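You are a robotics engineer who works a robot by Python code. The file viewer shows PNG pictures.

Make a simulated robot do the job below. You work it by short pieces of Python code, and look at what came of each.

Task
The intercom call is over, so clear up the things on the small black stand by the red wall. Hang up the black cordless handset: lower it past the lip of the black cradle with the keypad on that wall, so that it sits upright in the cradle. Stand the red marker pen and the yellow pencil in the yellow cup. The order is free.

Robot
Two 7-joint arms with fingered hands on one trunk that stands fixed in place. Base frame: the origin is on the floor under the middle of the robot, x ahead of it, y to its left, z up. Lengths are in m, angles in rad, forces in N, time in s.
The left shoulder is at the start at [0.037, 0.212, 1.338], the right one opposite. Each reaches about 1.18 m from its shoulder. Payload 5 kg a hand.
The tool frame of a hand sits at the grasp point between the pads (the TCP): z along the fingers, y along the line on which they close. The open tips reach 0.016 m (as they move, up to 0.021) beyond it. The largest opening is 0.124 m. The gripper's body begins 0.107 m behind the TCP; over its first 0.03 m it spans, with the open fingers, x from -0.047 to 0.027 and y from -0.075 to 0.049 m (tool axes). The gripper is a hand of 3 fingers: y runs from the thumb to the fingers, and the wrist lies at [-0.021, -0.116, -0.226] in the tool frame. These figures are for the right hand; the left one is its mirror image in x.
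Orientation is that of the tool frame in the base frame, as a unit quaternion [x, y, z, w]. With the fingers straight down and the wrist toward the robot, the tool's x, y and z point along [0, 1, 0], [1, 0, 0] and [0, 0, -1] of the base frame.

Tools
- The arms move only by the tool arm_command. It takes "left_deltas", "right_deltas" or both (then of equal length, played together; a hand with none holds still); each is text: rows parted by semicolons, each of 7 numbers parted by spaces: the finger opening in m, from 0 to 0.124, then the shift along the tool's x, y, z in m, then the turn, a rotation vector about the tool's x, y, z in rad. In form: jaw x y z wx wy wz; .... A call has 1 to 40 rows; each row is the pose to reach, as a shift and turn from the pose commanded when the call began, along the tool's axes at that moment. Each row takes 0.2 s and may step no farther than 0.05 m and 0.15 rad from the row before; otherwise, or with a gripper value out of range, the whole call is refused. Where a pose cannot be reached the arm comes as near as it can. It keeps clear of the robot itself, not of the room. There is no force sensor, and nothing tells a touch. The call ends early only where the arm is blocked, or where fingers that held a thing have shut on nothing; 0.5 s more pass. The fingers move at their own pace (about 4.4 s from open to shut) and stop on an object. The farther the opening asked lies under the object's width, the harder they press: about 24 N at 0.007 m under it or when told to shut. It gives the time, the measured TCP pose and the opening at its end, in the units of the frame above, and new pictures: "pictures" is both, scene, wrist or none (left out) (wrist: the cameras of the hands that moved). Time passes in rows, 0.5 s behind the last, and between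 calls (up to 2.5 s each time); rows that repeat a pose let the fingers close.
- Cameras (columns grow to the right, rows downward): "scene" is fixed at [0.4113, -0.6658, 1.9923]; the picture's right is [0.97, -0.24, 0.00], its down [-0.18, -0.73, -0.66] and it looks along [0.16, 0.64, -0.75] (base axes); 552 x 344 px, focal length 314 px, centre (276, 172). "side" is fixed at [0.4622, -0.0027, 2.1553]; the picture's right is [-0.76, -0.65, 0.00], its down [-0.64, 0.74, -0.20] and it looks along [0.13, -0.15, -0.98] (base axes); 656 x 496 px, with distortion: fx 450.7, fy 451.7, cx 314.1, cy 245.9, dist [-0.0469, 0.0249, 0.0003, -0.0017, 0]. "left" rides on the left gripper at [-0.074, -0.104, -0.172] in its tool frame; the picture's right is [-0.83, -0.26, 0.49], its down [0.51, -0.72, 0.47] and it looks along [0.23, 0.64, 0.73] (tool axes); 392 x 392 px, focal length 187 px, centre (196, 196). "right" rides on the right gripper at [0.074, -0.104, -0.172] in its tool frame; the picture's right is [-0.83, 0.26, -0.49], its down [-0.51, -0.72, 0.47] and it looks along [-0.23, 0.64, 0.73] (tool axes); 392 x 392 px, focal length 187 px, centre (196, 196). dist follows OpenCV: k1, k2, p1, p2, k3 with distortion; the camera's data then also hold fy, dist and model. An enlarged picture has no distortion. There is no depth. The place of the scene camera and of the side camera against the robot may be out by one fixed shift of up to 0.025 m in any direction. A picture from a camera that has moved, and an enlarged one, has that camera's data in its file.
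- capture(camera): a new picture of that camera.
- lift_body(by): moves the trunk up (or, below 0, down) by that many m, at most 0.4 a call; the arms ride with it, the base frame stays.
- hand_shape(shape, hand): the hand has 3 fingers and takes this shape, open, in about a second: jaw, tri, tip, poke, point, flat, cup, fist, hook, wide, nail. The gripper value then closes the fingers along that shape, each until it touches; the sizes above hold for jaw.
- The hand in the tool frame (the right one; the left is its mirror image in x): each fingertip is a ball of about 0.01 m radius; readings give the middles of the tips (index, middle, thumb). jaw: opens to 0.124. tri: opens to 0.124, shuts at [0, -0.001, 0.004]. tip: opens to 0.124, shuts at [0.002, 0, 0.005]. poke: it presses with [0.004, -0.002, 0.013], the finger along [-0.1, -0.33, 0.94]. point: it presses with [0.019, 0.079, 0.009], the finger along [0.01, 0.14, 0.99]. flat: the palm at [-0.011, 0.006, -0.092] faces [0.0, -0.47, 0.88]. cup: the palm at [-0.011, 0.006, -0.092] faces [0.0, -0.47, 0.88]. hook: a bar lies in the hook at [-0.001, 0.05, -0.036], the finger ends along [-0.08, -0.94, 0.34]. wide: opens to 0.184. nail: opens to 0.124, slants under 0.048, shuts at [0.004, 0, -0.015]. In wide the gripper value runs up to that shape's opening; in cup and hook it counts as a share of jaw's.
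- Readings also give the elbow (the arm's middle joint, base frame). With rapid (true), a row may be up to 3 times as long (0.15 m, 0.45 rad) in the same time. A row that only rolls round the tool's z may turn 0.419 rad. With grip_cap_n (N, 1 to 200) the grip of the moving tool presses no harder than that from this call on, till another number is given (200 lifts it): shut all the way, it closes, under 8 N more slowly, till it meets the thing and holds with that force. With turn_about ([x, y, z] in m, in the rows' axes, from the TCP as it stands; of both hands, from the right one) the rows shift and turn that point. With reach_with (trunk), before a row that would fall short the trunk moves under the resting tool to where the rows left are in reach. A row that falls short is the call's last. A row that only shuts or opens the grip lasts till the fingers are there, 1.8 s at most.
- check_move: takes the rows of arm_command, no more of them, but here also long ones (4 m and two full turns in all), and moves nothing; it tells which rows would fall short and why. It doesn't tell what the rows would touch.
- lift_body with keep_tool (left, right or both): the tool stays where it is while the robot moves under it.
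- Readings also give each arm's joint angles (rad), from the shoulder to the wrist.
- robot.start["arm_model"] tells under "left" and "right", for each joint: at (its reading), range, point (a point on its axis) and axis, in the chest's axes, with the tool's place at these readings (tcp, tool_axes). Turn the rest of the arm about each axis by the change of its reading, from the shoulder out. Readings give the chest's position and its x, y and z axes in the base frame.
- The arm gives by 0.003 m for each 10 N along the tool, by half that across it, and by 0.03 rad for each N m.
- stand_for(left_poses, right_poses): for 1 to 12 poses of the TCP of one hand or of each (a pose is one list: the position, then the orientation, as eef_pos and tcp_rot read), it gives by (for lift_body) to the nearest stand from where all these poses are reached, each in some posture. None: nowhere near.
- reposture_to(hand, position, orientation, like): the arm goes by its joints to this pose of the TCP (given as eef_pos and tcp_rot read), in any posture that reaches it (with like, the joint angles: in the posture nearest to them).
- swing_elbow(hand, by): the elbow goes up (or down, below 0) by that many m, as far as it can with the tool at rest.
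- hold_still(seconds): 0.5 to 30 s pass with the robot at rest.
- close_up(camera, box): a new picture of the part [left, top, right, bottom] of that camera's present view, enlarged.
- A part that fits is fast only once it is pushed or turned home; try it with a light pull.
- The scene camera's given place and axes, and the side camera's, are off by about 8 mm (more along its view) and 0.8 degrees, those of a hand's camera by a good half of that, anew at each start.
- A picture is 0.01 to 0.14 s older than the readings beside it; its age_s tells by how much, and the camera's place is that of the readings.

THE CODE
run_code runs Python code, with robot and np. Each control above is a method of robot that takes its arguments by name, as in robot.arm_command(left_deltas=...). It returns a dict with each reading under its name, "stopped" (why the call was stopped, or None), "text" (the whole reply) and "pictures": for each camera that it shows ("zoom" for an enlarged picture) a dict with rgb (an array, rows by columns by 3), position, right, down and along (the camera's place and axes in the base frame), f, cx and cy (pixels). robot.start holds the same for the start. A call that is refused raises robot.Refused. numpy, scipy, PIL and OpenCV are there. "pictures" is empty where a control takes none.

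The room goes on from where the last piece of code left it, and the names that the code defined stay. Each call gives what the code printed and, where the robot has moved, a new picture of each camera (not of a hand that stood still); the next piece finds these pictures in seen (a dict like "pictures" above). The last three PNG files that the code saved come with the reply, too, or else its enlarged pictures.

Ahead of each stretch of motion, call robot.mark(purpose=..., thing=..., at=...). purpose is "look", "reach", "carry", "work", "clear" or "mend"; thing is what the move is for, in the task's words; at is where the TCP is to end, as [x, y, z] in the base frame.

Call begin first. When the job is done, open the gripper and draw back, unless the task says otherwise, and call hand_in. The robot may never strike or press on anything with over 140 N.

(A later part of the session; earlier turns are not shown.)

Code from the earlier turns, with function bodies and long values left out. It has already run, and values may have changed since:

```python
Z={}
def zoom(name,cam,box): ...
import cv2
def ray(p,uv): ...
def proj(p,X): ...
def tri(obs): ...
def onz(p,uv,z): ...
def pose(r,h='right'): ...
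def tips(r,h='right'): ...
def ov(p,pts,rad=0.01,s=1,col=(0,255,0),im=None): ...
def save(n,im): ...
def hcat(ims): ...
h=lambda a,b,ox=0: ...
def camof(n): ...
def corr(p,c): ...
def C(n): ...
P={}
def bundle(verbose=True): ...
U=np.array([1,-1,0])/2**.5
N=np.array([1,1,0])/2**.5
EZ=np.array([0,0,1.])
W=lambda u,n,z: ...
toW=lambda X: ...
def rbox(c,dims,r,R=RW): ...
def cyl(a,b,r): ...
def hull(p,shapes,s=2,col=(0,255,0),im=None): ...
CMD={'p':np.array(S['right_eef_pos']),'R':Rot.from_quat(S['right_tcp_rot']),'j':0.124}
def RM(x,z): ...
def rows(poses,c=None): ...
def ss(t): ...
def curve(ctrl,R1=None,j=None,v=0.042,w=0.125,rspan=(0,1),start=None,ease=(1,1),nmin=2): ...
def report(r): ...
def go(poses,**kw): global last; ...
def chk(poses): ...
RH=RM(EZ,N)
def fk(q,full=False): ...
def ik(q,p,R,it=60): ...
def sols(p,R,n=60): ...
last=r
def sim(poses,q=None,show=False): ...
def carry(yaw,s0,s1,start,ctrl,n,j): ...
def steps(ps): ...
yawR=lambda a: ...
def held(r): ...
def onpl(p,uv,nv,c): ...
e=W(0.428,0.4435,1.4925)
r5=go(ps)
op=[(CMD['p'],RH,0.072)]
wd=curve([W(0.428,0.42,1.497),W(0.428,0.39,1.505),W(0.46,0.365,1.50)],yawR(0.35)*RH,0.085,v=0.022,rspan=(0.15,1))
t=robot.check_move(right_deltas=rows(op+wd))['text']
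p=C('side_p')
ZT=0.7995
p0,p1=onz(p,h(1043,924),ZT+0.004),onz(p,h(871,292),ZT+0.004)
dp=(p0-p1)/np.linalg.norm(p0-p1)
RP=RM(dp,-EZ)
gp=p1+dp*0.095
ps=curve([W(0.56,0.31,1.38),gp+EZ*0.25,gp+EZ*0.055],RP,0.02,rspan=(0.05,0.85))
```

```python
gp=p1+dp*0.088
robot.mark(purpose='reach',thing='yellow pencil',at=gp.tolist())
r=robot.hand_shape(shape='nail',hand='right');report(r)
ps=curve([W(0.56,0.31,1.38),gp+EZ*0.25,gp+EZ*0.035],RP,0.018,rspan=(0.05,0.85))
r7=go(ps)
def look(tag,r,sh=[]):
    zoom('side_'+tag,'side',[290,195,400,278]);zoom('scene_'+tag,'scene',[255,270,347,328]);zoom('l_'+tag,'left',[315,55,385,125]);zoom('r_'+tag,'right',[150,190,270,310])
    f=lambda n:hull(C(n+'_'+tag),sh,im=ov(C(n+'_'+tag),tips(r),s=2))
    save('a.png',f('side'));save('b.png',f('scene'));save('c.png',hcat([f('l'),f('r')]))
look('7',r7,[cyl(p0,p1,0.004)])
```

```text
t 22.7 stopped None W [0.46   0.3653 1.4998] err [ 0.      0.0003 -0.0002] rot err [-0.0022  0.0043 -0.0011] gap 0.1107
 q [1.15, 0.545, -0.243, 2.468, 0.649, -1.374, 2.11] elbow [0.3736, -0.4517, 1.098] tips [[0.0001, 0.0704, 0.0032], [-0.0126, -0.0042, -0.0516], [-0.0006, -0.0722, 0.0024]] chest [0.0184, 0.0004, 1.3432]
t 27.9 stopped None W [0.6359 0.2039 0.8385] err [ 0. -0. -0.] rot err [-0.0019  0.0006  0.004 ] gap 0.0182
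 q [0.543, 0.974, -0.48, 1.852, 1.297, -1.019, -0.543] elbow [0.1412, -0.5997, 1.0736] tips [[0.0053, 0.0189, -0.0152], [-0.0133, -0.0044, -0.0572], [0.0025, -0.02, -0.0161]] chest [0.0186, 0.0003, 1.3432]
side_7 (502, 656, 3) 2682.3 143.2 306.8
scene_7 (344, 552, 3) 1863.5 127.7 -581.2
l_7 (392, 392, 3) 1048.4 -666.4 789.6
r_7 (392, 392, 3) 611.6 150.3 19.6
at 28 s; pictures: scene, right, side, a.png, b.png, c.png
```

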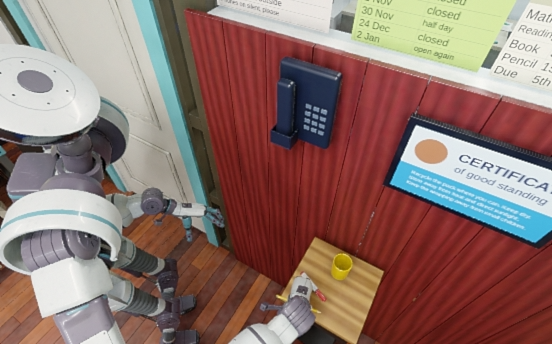

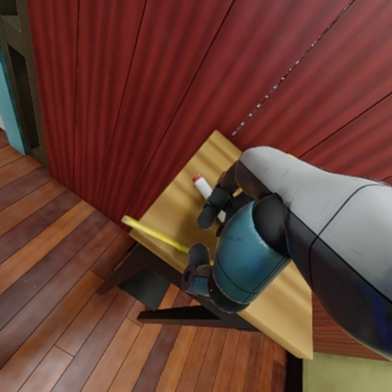

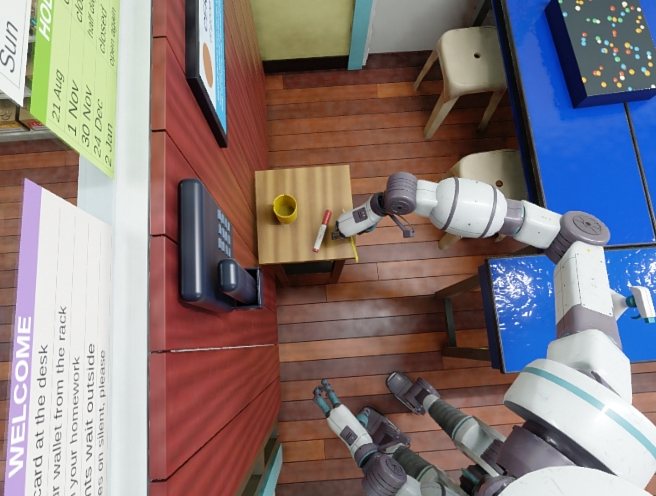

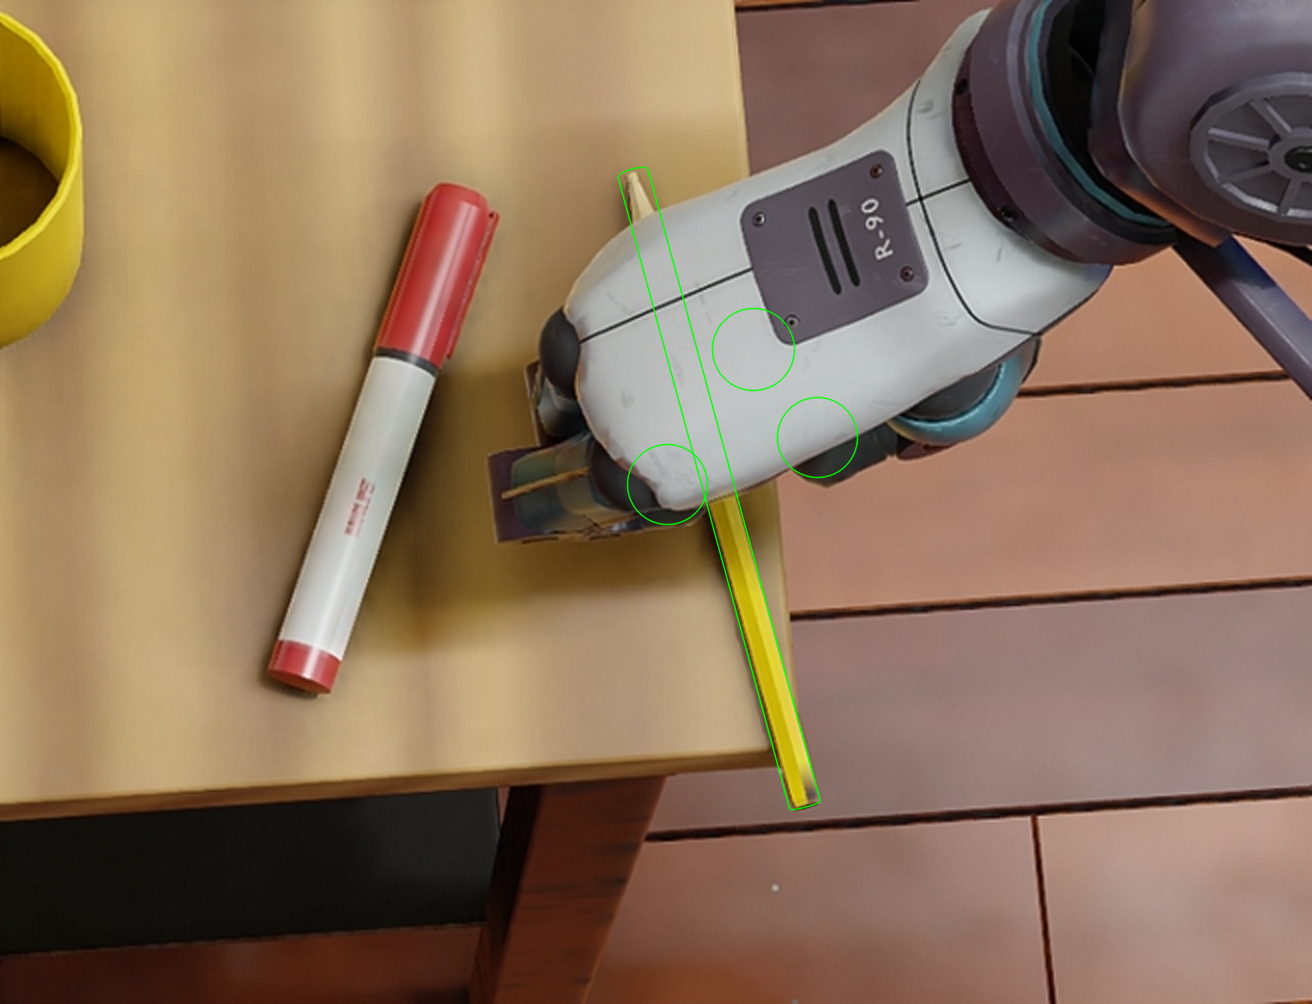

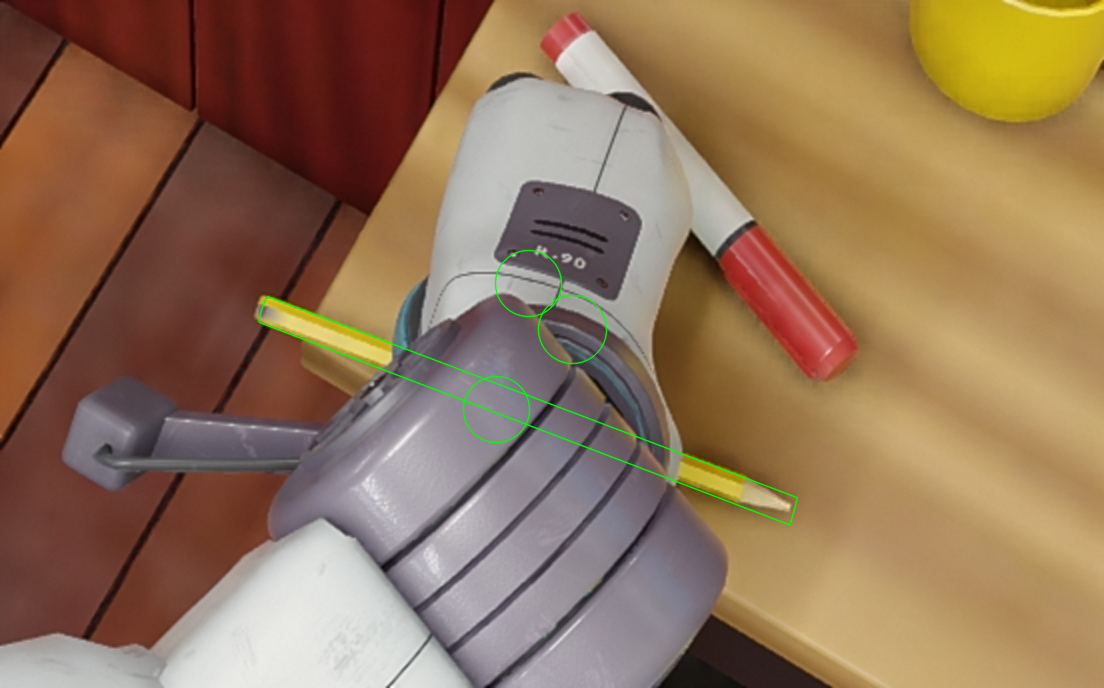

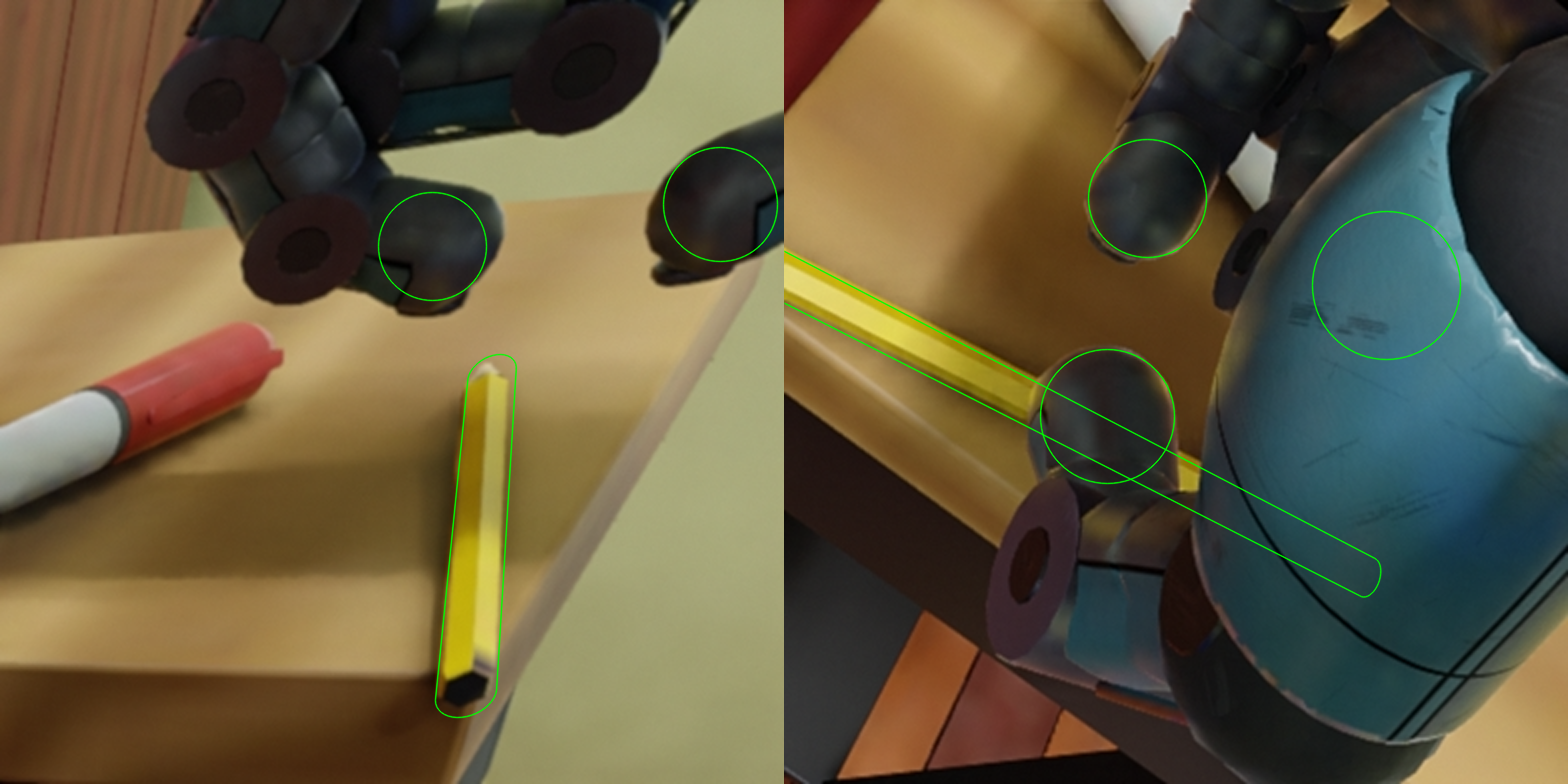

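```python
g2=gp.copy();g2[2]=0.7982;g2+=N*0.0006
r8=go(curve([g2],v=0.013))
def look(tag,r,sh=[]):
    zoom('l_'+tag,'left',[322,65,387,130]);zoom('r_'+tag,'right',[150,190,270,310])
    f=lambda n:hull(C(n+'_'+tag),sh,im=ov(C(n+'_'+tag),tips(r),s=2))
    gm=lambda im:(255*(im/255.)**0.6).astype(np.uint8)
    save('c.png',gm(hcat([f('l'),f('r')])))
look('8',r8)
```

```text
t 29.4 stopped None W [0.6351 0.2039 0.7974] err [-0.0008 -0.0006 -0.0008] rot err [-0.0013  0.0025  0.004 ] gap 0.0182
 q [0.522, 0.939, -0.501, 1.798, 1.276, -0.979, -0.588] elbow [0.1397, -0.5893, 1.0595] tips [[0.0053, 0.0189, -0.0152], [-0.0133, -0.0044, -0.0572], [0.0025, -0.02, -0.0161]] chest [0.0186, 0.0004, 1.3432]
l_8 (392, 392, 3) 1129.0 -759.9 790.0
r_8 (392, 392, 3) 611.6 150.3 19.6
at 29 s; pictures: scene, right, side, c.png
```

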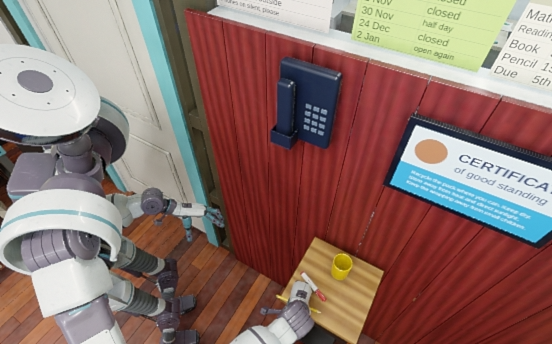

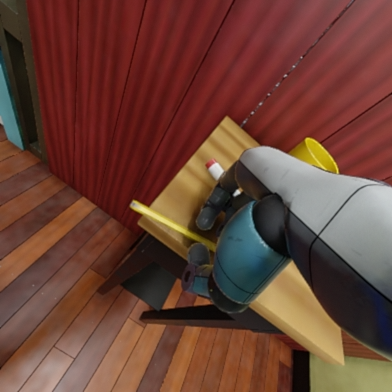

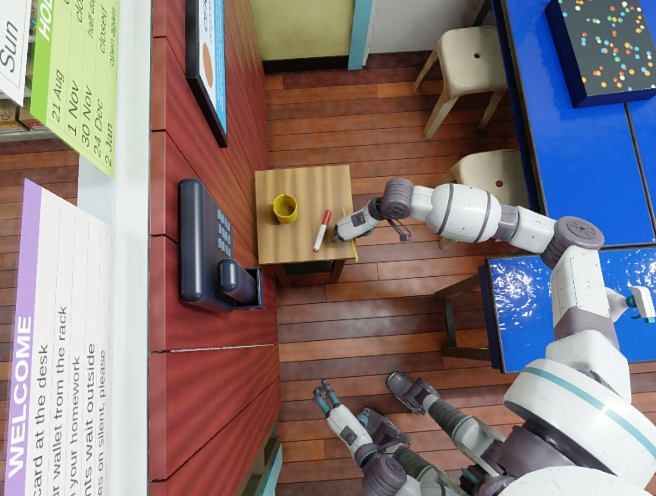

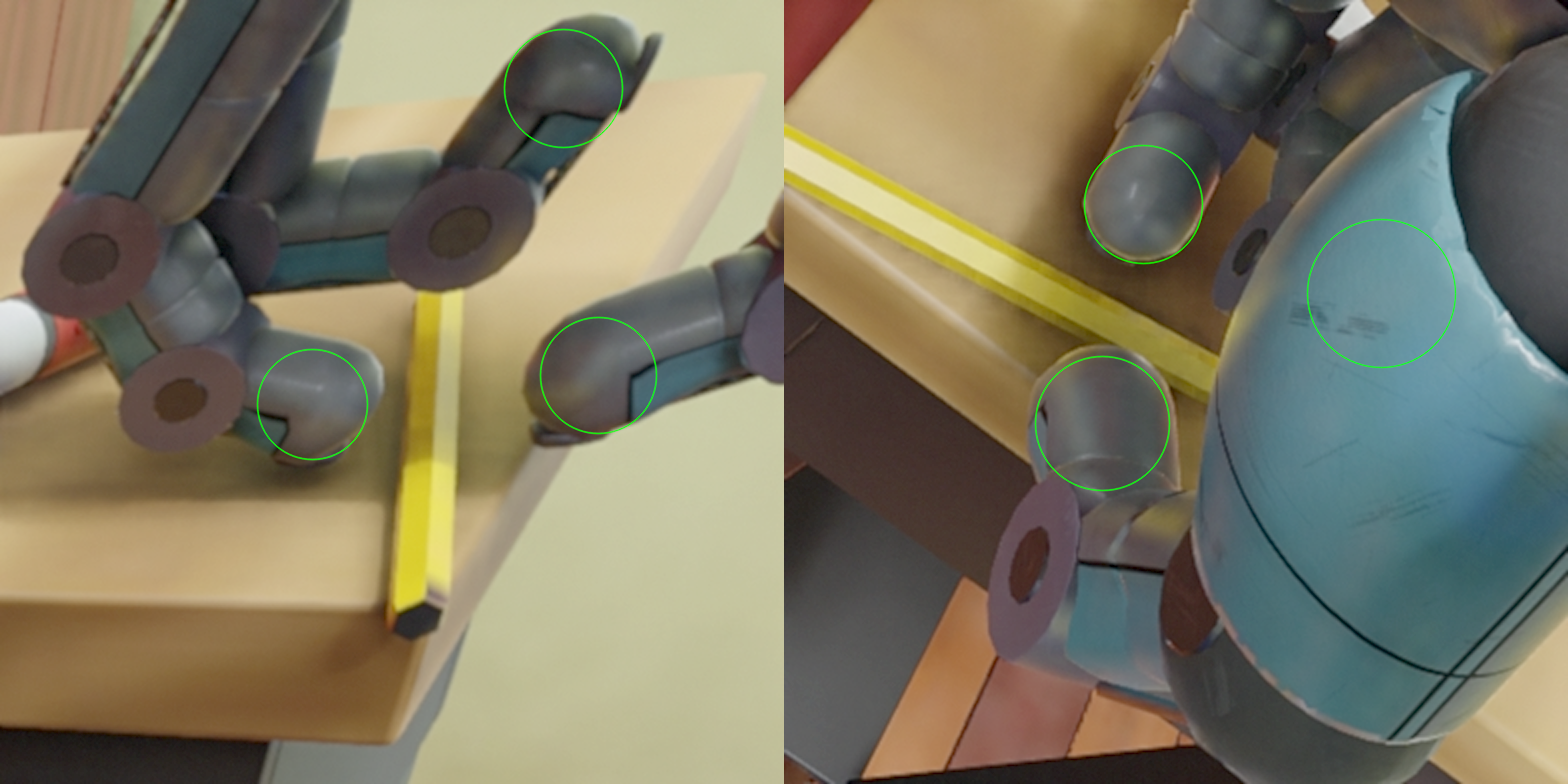

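```python
pp,RR=pose(r8);xt=RR.apply([1,0,0]);p=C('l_8')
for nm,uv,x in [('th nail tip',(534,440),0.009),('th nail low',(560,445),0.009),('th nail back',(605,438),0.009),('idx nail',(285,464),0.011),('idx nail tip',(332,460),0.011),('idx hub',(181,399),0.016),('idx hub low',(180,452),0.016),('pencil L',(404,445),0.004),('pencil R',(457,440),0.004)]:
    X=onpl(p,h(*uv),xt,pp@xt+x);print(nm,toW(X),RR.inv().apply(X-pp))
for uv in [(0,596),(380,603)]: print('front edge',toW(onpl(p,h(*uv),U,0.568)))
zoom('r_8b','right',[110,100,260,250]);zoom('r_8c','right',[290,320,355,385])
save('a.png',hcat([ov(C('r_8b'),[P['C'],P['D'],p0,P['mend']],rad=0.001,s=2),ov(C('r_8c'),[P['B']],rad=0.001,s=2)]))
im=Z['l_8']['rgb'][140:280,40:392];save('b.png',cv2.resize((255*(im/255.)**0.6).astype(np.uint8),None,fx=4.5,fy=4.5,interpolation=cv2.INTER_CUBIC))
```

```text
th nail tip [0.6286 0.1889 0.8056] [ 0.009  -0.0137 -0.0082]
th nail low [0.6292 0.1852 0.8045] [ 0.009  -0.0175 -0.0071]
th nail back [0.6301 0.1796 0.8053] [ 0.009  -0.0232 -0.0079]
idx nail [0.6208 0.2225 0.8045] [ 0.011   0.0207 -0.007 ]
idx nail tip [0.622  0.2158 0.8047] [ 0.011   0.0139 -0.0073]
idx hub [0.613  0.2393 0.8185] [ 0.016   0.0386 -0.021 ]
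idx hub low [0.6132 0.2376 0.8093] [ 0.016   0.0369 -0.0118]
pencil L [0.6306 0.207  0.8043] [ 0.004   0.0038 -0.0068]
pencil R [0.6318 0.1998 0.8046] [ 0.004  -0.0035 -0.0072]
front edge [0.568  0.2517 0.8006]
front edge [0.568  0.1968 0.8012]
r_8b (392, 392, 3) 489.3 224.7 250.9
r_8c (392, 392, 3) 1129.0 -566.9 -747.8
at 29 s; pictures: a.png, b.png
```

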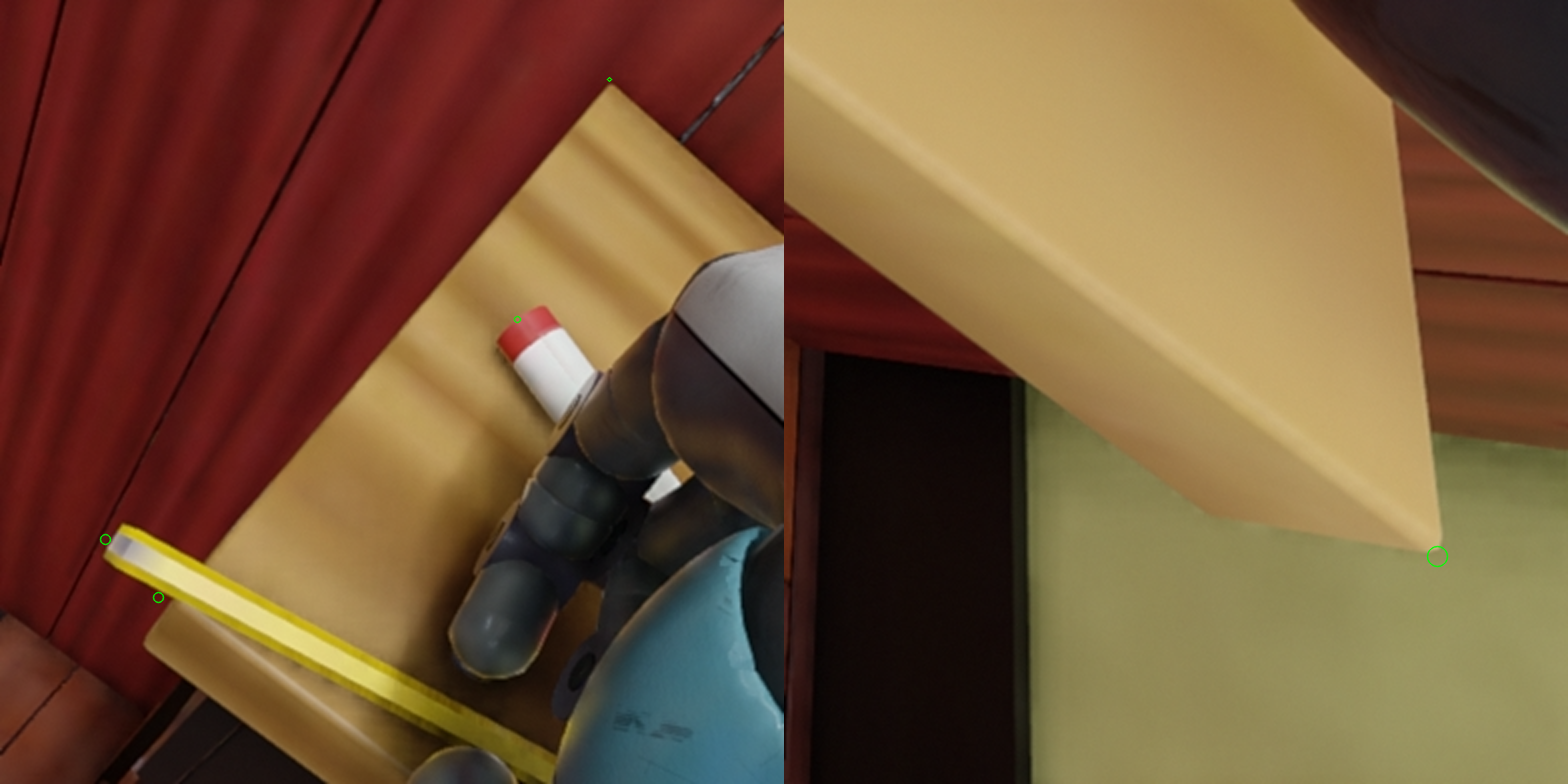

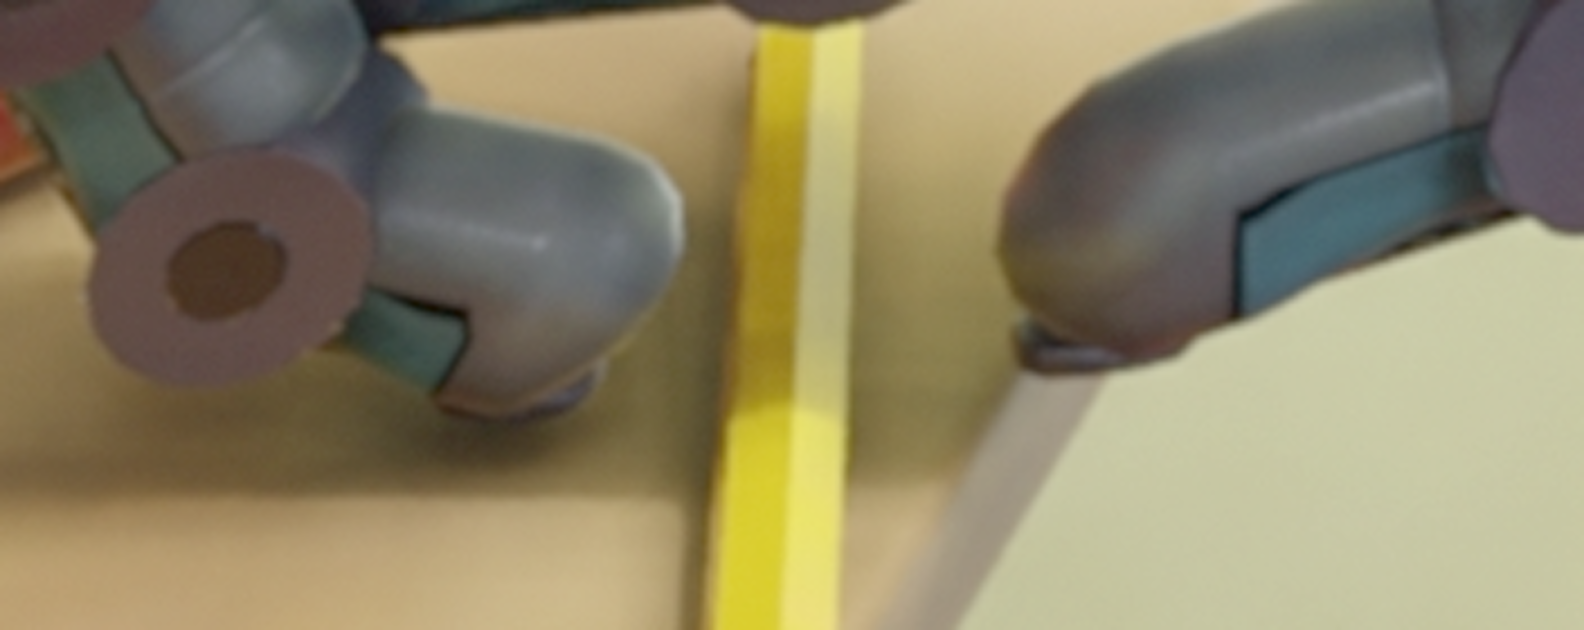

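```python
g3=g2-EZ*0.0035+N*0.0015
r9=go([((g2+g3)/2,RP,0.018),(g3,RP,0.018)])
look('9',r9)
def strip(n,f='b.png'):
    im=Z[n]['rgb'][140:280,40:392];save(f,cv2.resize((255*(im/255.)**0.6).astype(np.uint8),None,fx=4.5,fy=4.5,interpolation=cv2.INTER_CUBIC))
strip('l_9')
```

```text
t 30.1 stopped None W [0.636  0.2072 0.7944] err [ 0.0001  0.0012 -0.0003] rot err [-0.0019  0.0006  0.004 ] gap 0.018
 q [0.524, 0.934, -0.504, 1.789, 1.274, -0.977, -0.593] elbow [0.1406, -0.5863, 1.0586] tips [[0.0053, 0.0189, -0.0152], [-0.0133, -0.0044, -0.0572], [0.0025, -0.02, -0.0161]] chest [0.0185, 0.0005, 1.3432]
l_9 (392, 392, 3) 1129.0 -759.9 790.0
r_9 (392, 392, 3) 611.6 150.3 19.6
at 30 s; pictures: scene, right, side, c.png, b.png
```

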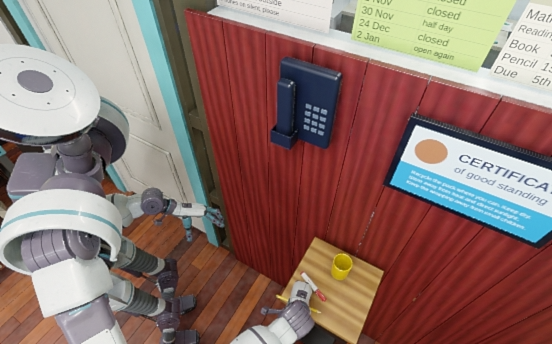

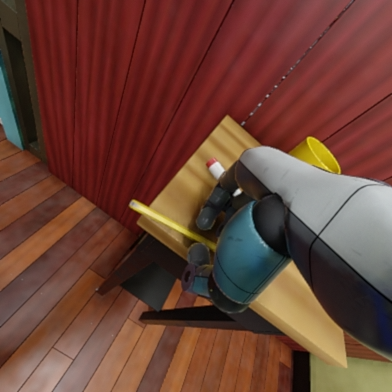

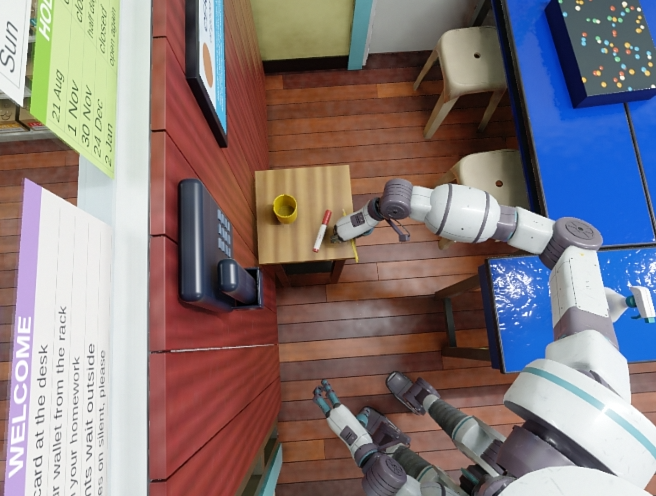

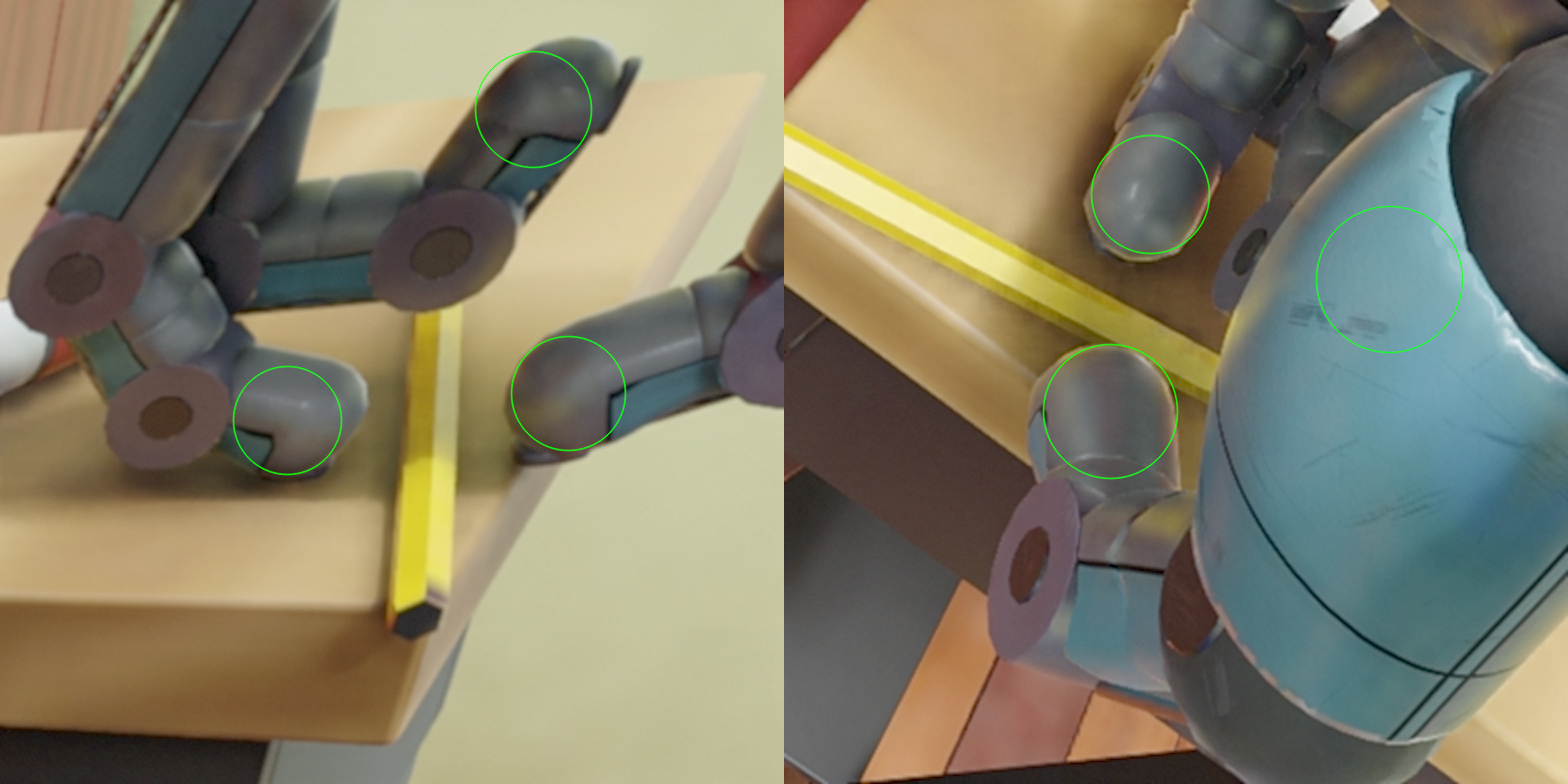

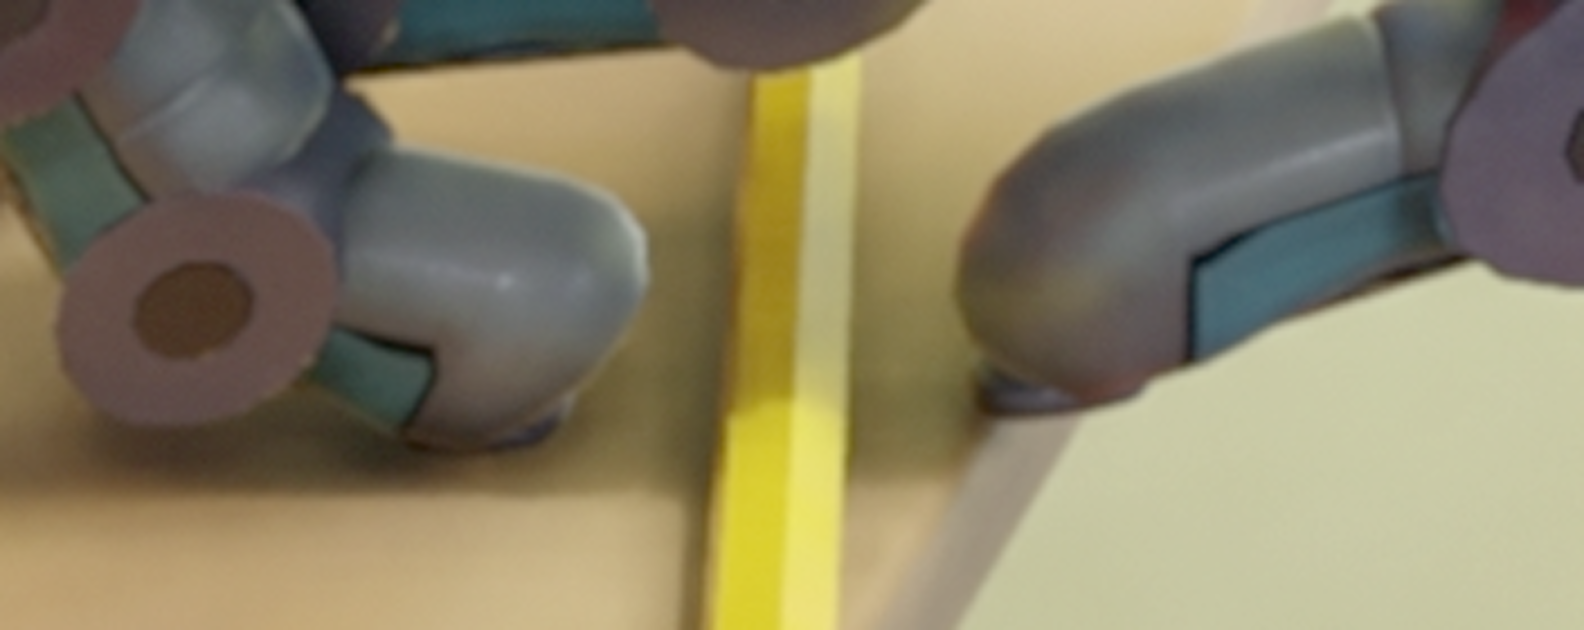

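```python
r10=go([(g3,RP,0.0)]*2,grip_cap_n=5)
look('10',r10);strip('l_10')
```

```text
t 31.6 stopped None W [0.6361 0.2068 0.7943] err [ 0.0002  0.0008 -0.0004] rot err [-0.     0.     0.004] gap 0.0007
 q [0.524, 0.934, -0.504, 1.789, 1.274, -0.977, -0.593] elbow [0.1406, -0.5863, 1.0586] tips [[0.0067, 0.0086, -0.0156], [-0.0126, -0.0046, -0.0616], [0.0026, -0.0118, -0.0168]] chest [0.0185, 0.0004, 1.3432]
l_10 (392, 392, 3) 1129.0 -759.9 790.0
r_10 (392, 392, 3) 611.6 150.3 19.6
at 32 s; pictures: scene, right, side, c.png, b.png
```

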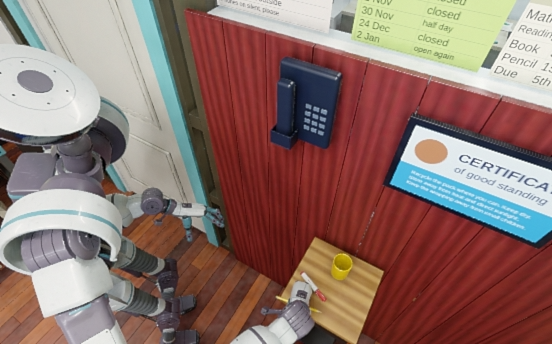

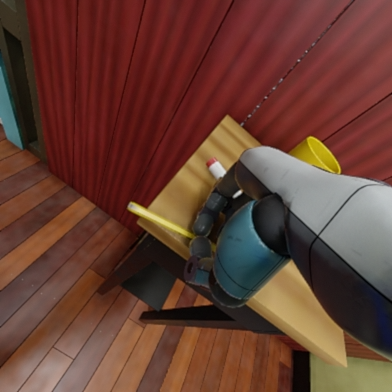

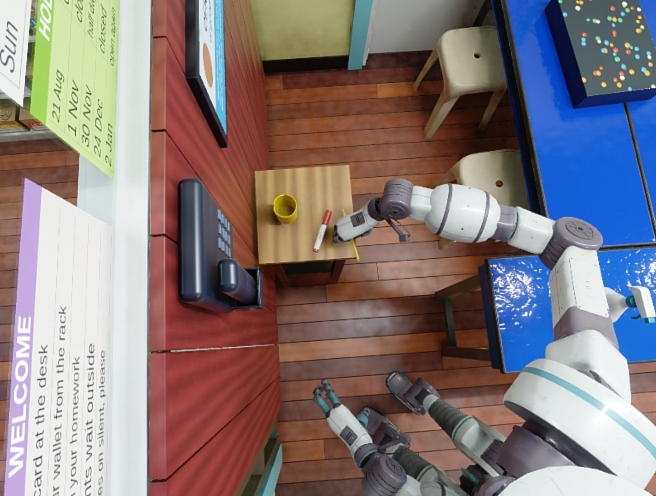

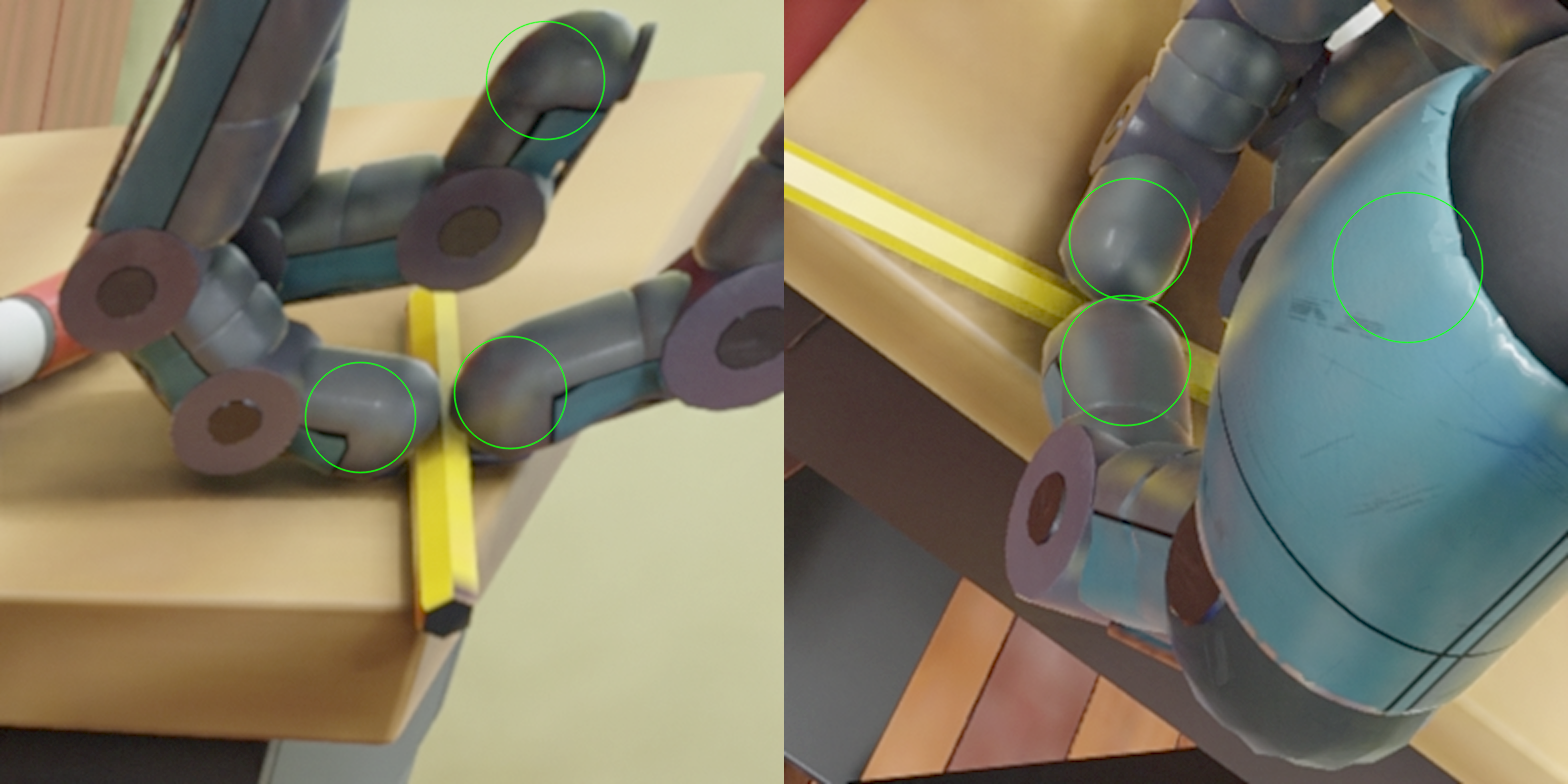

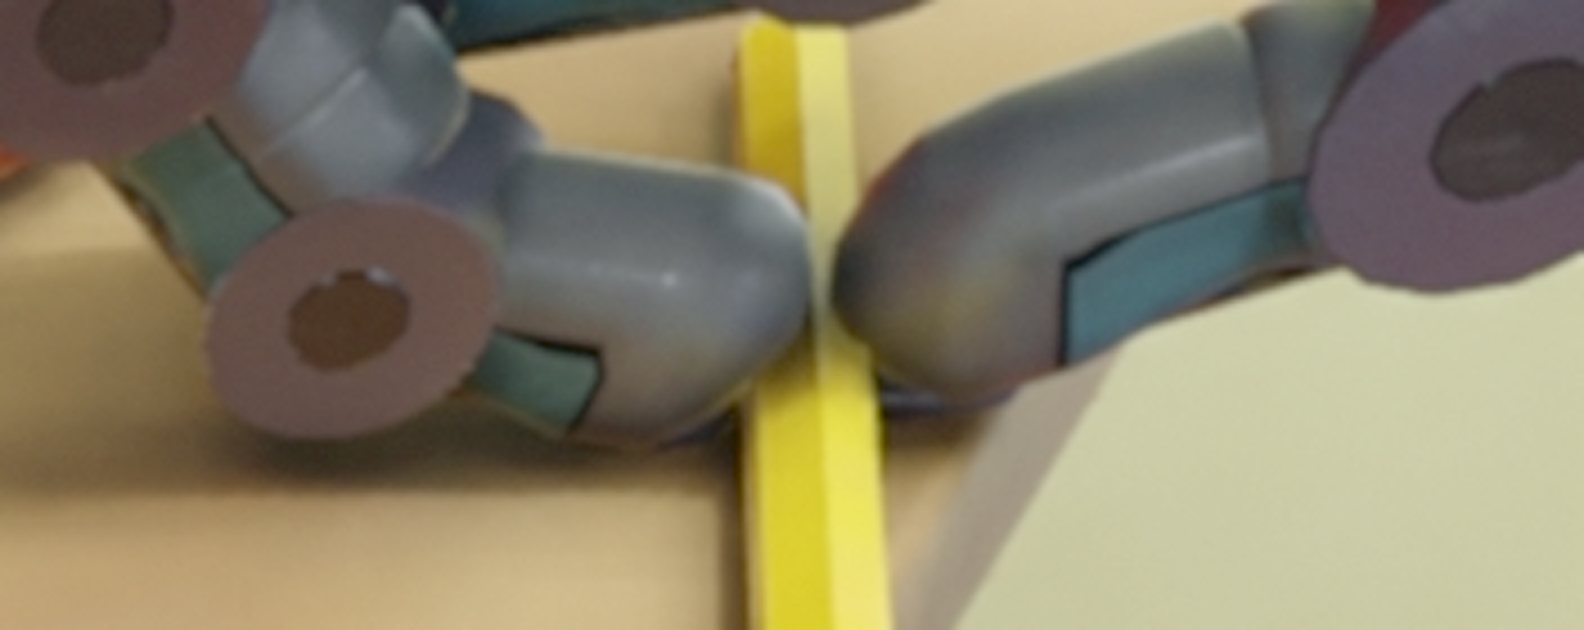

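```python
robot.mark(purpose='carry',thing='yellow pencil',at=W(0.718,0.40,0.92).tolist())
r11=go([(g3+EZ*0.003,RP,0),(g3+EZ*0.009,RP,0),(g3+EZ*0.016+N*0.004+U*0.002,RP,0),(g3+EZ*0.022+N*0.011+U*0.005,RP,0)])
look('11',r11)
```

```text
t 32.9 stopped None W [0.64   0.2163 0.8169] err [-0.0009 -0.0007  0.0002] rot err [-0.0013  0.0025  0.004 ] gap 0.0003
 q [0.562, 0.93, -0.504, 1.798, 1.276, -1.014, -0.569] elbow [0.1519, -0.5879, 1.0601] tips [[0.0071, 0.0088, -0.0137], [-0.0128, -0.0037, -0.0691], [0.0026, -0.0118, -0.0168]] chest [0.0186, 0.0005, 1.3432]
l_11 (392, 392, 3) 1129.0 -759.9 790.0
r_11 (392, 392, 3) 611.6 150.3 19.6
at 33 s; pictures: scene, right, side, c.png
```

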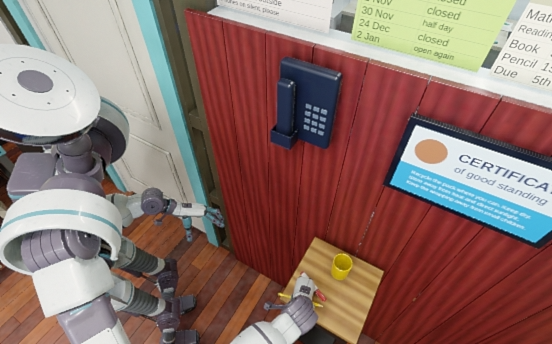

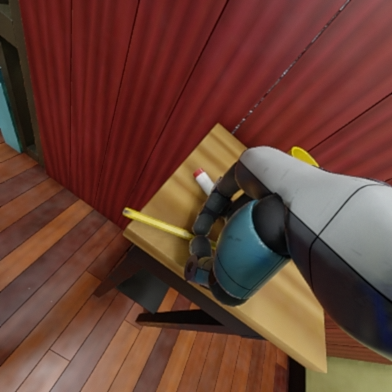

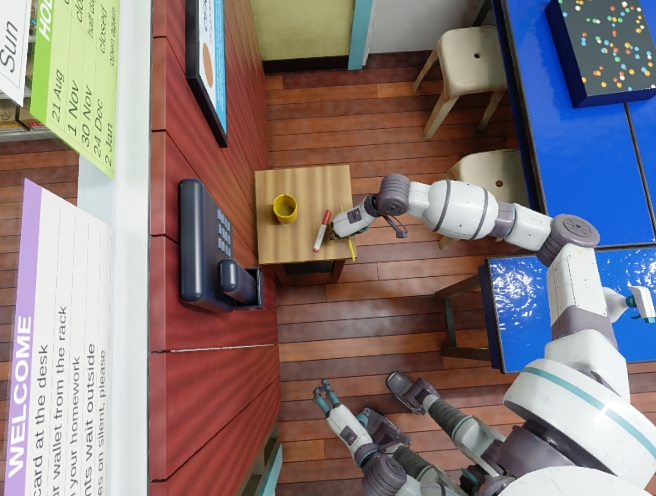

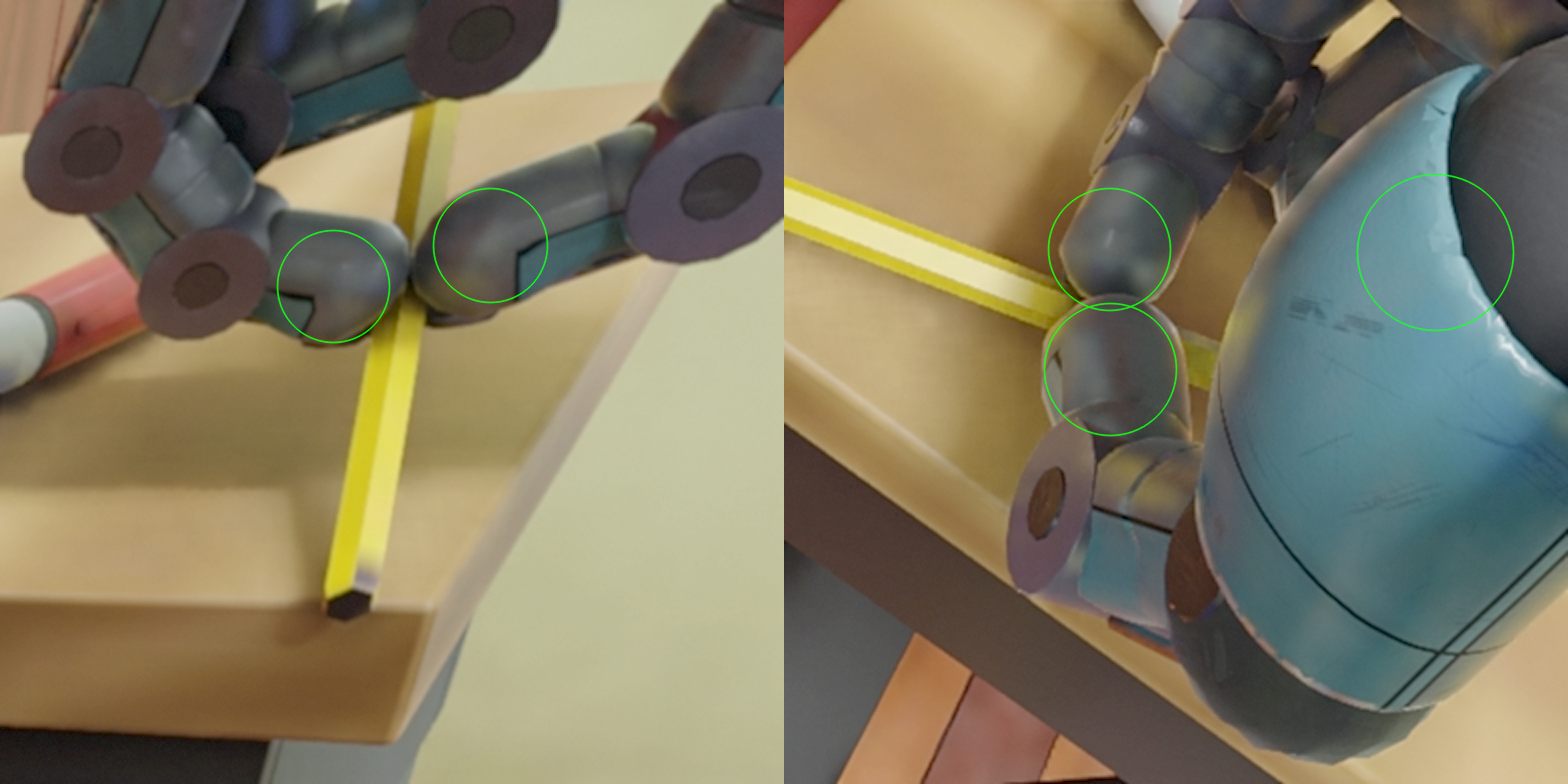

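```python
zoom('side_11','side',[290,195,400,278]);zoom('scene_11','scene',[255,270,347,328]);zoom('r_11b','right',[115,175,215,275])
save('a.png',ov(C('side_11'),[],s=2));save('b.png',ov(C('scene_11'),[],s=2));save('c.png',ov(C('r_11b'),[],s=3))
```

```text
side_11 (502, 656, 3) 2682.3 143.2 306.8
scene_11 (344, 552, 3) 1863.5 127.7 -581.2
r_11b (392, 392, 3) 733.9 317.5 82.3
at 33 s; pictures: a.png, b.png, c.png
```

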